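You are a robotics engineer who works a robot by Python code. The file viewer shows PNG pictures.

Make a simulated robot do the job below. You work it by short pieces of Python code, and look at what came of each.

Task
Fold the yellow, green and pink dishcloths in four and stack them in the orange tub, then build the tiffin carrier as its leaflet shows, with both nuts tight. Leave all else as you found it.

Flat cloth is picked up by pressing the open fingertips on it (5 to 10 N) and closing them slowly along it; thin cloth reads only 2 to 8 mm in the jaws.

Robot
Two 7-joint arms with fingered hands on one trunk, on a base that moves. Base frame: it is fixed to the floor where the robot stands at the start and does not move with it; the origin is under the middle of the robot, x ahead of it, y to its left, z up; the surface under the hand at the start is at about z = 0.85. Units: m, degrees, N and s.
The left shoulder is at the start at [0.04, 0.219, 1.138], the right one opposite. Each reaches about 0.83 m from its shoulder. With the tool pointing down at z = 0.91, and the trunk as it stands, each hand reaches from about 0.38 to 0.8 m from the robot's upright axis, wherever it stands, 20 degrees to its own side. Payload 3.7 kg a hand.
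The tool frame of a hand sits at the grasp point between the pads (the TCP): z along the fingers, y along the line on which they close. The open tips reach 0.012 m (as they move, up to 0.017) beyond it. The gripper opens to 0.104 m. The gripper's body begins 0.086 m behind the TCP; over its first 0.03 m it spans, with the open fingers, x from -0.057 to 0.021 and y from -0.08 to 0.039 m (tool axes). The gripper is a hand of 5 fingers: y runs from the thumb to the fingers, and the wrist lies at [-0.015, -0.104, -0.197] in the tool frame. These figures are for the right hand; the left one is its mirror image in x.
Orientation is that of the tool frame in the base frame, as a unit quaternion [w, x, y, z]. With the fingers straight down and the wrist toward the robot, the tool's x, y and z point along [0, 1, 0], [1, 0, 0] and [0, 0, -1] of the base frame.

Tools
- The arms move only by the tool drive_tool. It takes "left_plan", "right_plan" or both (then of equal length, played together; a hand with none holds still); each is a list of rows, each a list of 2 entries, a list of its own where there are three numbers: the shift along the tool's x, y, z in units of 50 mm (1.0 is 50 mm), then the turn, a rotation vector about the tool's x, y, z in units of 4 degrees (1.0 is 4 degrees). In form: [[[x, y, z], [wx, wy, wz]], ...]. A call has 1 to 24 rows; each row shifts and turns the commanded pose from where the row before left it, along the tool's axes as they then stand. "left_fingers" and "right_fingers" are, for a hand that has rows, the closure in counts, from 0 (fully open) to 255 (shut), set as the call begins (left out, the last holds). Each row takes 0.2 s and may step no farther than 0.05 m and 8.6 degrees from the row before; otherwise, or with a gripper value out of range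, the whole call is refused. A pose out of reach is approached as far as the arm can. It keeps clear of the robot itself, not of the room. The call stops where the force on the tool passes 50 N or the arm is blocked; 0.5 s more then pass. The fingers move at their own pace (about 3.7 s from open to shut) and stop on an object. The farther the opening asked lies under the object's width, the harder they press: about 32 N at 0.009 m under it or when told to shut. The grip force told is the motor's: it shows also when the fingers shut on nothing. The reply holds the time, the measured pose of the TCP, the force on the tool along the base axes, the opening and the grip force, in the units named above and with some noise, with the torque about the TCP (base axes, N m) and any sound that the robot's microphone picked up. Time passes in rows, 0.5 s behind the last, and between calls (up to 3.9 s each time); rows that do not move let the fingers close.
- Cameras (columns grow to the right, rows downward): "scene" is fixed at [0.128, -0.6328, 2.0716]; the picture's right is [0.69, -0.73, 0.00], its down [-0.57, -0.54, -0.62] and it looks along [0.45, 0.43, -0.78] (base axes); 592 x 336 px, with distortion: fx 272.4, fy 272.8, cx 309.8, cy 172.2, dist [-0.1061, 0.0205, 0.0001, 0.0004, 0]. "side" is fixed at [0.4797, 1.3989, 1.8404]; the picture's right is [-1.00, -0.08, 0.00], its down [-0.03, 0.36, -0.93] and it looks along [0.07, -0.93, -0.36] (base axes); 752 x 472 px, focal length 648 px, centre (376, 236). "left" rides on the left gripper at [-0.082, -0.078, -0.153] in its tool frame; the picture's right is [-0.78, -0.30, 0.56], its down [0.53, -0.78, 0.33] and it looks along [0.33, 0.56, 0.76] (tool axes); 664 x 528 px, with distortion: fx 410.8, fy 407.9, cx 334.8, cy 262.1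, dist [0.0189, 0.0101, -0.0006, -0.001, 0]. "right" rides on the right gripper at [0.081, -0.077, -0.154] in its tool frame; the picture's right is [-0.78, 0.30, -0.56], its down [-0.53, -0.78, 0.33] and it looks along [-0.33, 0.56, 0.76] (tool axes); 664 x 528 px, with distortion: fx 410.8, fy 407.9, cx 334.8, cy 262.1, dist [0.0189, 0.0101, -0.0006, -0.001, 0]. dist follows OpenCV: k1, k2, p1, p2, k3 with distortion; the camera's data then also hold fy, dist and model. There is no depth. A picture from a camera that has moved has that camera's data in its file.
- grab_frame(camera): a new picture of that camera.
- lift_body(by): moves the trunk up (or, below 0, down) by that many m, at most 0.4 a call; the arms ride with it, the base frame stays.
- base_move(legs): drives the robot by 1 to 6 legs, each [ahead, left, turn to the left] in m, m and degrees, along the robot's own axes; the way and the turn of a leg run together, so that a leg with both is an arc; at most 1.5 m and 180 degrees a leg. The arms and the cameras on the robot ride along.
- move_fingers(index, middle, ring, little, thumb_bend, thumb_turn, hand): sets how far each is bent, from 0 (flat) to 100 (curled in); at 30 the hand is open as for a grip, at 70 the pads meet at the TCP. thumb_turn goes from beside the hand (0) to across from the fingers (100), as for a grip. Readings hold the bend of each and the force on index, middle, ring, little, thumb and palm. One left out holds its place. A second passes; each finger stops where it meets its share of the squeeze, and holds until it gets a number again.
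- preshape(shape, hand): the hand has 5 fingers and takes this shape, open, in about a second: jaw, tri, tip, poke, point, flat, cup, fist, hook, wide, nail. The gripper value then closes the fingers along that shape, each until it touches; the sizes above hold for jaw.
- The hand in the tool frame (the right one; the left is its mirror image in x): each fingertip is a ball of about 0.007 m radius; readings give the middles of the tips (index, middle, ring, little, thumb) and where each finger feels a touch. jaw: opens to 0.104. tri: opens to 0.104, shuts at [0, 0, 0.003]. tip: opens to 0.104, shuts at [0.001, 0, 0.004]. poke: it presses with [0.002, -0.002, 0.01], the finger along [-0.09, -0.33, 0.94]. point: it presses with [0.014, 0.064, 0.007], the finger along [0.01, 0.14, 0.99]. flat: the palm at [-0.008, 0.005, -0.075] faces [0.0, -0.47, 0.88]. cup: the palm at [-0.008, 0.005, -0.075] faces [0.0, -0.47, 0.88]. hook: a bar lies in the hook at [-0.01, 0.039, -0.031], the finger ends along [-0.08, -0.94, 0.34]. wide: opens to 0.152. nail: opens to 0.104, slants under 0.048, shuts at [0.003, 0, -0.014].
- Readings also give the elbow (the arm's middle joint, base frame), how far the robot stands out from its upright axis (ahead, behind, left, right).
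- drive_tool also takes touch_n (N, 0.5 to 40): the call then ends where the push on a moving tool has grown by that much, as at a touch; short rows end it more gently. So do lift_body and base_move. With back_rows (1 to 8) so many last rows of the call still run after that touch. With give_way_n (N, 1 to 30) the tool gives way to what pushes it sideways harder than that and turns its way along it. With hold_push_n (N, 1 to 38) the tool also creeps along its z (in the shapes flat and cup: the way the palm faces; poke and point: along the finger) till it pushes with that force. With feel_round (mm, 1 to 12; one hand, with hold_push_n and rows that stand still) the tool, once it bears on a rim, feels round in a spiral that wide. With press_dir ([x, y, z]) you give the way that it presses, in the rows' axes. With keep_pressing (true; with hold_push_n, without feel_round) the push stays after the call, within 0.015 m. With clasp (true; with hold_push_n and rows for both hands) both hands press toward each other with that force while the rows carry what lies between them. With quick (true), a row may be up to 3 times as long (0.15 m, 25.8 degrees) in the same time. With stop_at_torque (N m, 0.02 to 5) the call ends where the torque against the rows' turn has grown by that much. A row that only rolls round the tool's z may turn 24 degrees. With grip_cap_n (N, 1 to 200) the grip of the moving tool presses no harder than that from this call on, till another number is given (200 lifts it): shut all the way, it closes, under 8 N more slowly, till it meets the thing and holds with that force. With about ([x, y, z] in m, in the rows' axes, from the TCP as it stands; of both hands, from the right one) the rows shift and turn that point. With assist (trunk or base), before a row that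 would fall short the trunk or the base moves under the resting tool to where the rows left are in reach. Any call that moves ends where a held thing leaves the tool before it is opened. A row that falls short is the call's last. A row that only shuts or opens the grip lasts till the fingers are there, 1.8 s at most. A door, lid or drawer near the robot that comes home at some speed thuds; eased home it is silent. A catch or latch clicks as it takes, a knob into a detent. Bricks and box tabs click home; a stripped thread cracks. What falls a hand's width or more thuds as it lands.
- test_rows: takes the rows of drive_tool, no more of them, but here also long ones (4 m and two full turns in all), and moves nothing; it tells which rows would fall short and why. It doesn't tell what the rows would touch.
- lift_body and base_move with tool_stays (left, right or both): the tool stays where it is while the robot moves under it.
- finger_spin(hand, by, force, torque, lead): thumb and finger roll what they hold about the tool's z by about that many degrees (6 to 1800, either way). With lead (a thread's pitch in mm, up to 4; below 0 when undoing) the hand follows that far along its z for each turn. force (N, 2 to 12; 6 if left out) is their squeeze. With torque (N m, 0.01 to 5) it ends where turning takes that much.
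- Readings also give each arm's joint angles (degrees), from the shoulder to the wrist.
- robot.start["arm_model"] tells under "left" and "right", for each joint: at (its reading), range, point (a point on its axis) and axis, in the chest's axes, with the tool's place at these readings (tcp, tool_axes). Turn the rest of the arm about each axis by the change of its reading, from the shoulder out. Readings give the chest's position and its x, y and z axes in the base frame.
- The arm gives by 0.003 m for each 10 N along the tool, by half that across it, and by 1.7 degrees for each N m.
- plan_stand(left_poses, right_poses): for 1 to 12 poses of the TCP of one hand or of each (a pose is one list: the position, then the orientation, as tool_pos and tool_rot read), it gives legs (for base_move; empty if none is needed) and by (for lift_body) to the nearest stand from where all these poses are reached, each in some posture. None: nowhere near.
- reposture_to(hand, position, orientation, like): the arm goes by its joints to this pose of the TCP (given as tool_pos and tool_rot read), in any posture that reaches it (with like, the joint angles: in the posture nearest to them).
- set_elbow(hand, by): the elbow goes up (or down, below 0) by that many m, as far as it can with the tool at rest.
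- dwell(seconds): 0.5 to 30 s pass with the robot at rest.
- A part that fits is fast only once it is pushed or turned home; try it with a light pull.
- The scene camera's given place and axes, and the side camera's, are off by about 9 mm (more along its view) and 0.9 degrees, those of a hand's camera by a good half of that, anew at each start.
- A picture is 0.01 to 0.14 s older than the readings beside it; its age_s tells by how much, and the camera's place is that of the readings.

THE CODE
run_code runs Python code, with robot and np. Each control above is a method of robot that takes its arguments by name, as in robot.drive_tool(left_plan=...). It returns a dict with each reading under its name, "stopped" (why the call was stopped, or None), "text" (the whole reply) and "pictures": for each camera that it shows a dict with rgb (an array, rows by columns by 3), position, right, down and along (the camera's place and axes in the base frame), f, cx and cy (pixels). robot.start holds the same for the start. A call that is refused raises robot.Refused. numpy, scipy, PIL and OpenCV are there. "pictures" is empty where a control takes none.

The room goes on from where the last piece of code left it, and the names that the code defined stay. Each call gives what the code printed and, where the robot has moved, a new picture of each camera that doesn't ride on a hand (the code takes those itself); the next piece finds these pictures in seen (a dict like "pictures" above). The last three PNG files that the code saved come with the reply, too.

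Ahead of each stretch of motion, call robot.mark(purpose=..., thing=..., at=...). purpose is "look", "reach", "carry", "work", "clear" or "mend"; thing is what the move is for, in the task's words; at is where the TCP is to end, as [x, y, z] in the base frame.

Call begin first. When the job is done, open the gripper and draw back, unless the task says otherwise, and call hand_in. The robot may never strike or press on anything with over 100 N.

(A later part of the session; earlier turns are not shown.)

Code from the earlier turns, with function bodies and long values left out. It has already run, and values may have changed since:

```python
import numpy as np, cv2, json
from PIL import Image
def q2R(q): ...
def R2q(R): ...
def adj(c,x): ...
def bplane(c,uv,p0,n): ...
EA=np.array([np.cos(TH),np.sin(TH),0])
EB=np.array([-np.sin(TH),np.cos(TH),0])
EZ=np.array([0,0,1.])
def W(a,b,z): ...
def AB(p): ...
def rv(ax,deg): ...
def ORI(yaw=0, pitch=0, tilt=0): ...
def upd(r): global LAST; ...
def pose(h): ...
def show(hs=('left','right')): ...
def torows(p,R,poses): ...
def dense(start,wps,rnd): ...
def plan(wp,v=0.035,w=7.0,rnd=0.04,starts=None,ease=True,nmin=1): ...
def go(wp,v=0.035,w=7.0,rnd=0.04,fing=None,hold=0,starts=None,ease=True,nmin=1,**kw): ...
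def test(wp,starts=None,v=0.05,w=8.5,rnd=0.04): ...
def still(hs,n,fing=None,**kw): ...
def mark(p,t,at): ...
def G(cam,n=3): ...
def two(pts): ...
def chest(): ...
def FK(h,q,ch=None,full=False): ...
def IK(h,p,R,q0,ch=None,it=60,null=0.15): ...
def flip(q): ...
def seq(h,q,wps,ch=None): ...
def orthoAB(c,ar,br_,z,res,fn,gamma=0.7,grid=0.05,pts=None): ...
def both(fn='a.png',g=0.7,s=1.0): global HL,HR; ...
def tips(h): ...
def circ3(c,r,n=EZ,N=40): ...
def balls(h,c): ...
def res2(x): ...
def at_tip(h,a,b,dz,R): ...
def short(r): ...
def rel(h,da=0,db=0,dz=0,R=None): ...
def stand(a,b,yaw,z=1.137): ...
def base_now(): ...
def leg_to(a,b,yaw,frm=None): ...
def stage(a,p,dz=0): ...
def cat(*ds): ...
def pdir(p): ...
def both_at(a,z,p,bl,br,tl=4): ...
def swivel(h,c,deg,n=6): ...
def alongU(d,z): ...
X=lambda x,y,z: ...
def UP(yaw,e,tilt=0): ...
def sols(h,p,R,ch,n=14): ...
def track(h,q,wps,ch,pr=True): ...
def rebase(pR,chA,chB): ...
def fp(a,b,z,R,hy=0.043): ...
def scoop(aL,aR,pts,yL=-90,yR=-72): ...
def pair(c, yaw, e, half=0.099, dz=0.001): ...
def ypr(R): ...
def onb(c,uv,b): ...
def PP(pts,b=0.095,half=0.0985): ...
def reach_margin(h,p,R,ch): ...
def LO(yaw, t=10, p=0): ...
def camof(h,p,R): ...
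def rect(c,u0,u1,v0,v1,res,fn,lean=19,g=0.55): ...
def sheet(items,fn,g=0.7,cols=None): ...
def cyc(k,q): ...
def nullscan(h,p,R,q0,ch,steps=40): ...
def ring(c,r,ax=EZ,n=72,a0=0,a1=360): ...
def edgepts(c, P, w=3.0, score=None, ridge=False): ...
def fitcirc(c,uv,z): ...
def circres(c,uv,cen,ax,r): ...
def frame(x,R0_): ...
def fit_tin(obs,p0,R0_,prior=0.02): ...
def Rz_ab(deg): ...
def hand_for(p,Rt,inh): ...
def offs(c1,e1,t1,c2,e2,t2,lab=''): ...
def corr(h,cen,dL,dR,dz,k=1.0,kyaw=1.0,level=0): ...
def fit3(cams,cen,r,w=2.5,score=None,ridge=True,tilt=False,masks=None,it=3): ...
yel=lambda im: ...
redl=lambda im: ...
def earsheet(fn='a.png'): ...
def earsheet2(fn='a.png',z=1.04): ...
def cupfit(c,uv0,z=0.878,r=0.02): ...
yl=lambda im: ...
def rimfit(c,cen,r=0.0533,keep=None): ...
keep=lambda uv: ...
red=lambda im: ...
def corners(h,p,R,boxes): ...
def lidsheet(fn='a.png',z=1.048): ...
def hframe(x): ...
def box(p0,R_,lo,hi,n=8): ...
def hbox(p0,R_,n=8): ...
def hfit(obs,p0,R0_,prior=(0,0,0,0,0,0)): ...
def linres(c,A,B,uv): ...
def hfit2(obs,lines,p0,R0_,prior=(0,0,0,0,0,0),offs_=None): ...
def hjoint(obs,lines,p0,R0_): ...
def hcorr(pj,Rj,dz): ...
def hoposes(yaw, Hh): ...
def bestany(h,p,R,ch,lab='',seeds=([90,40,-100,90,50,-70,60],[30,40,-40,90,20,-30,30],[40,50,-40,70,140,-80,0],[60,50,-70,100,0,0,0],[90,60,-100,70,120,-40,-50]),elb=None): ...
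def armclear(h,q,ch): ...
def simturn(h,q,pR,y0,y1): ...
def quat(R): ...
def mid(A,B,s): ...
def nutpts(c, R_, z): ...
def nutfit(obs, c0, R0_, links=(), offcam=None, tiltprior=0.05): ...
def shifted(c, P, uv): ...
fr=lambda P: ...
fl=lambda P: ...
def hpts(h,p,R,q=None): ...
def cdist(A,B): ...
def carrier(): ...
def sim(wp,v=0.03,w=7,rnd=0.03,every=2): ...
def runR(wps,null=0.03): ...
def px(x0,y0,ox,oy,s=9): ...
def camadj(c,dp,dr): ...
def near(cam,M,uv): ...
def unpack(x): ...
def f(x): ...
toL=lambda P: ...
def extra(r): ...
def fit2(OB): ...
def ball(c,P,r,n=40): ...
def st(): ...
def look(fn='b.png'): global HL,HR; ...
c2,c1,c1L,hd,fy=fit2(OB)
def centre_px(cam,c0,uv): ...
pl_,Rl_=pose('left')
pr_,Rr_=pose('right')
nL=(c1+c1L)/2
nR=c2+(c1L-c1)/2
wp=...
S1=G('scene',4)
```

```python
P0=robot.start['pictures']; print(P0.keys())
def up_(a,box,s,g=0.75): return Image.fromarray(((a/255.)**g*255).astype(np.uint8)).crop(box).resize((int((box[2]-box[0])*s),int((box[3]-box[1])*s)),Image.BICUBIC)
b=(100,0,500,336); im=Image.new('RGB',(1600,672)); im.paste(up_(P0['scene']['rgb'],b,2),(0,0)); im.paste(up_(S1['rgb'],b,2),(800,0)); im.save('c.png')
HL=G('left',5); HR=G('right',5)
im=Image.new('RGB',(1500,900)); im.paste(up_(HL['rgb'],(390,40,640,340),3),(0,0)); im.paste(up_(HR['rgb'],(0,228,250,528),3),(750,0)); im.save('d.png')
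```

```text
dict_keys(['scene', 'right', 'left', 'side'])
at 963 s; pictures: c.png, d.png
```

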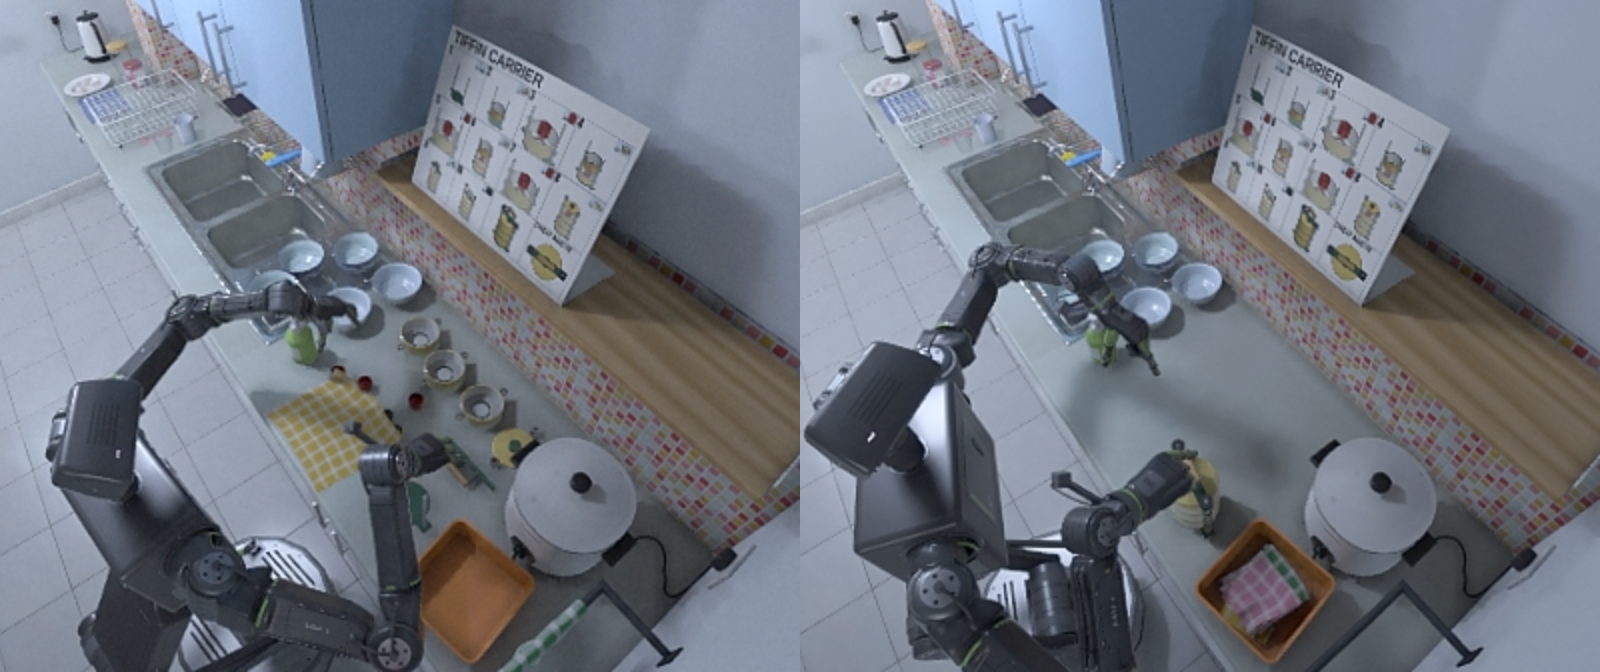

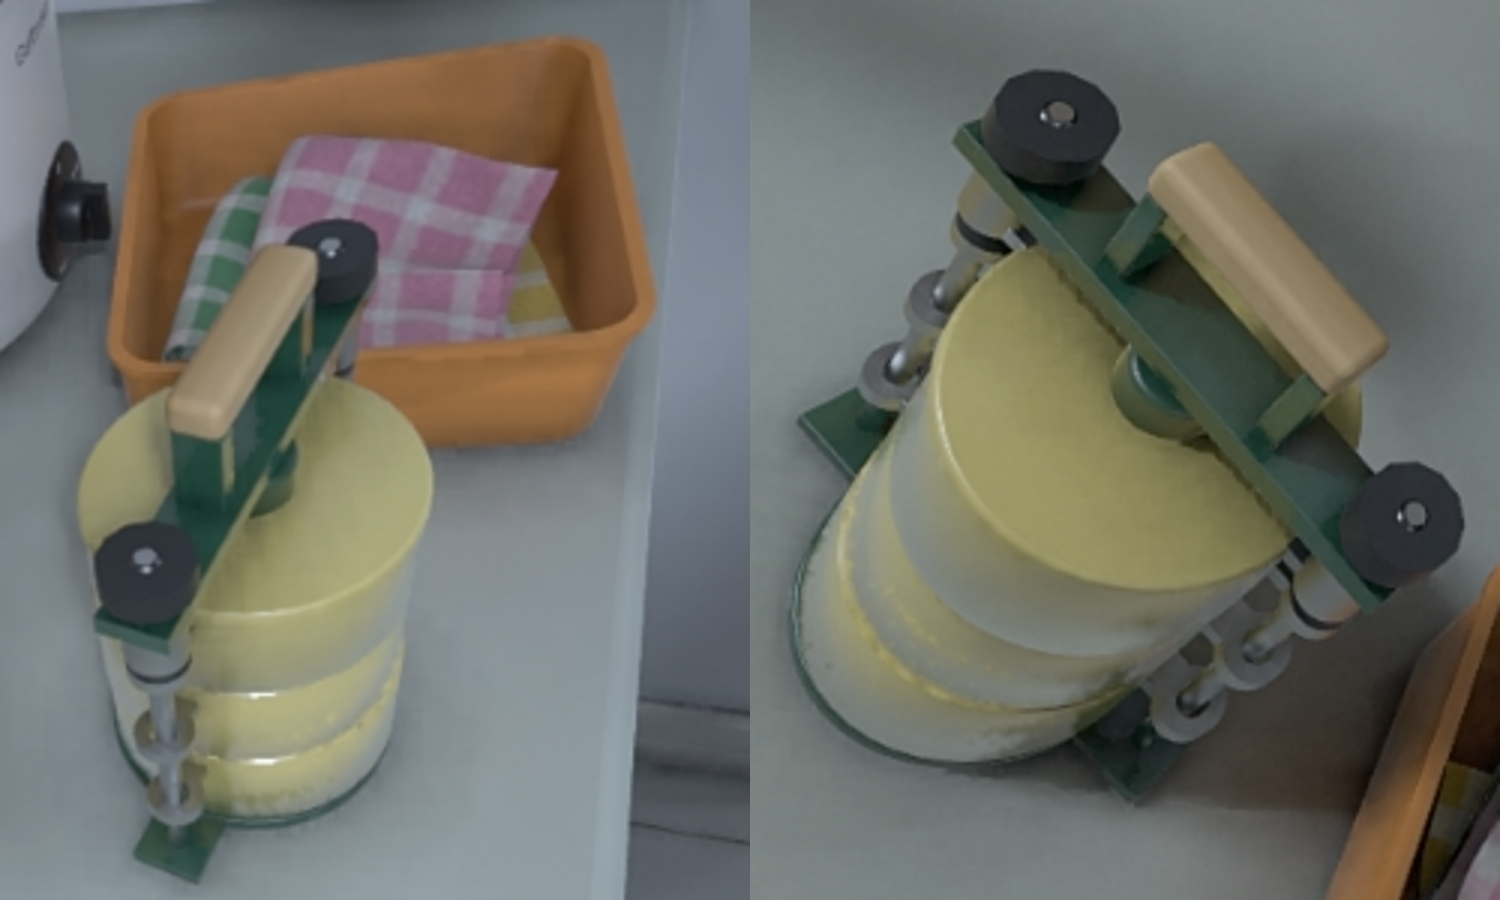

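Request:
hand_in()

```text
Handed in.
```

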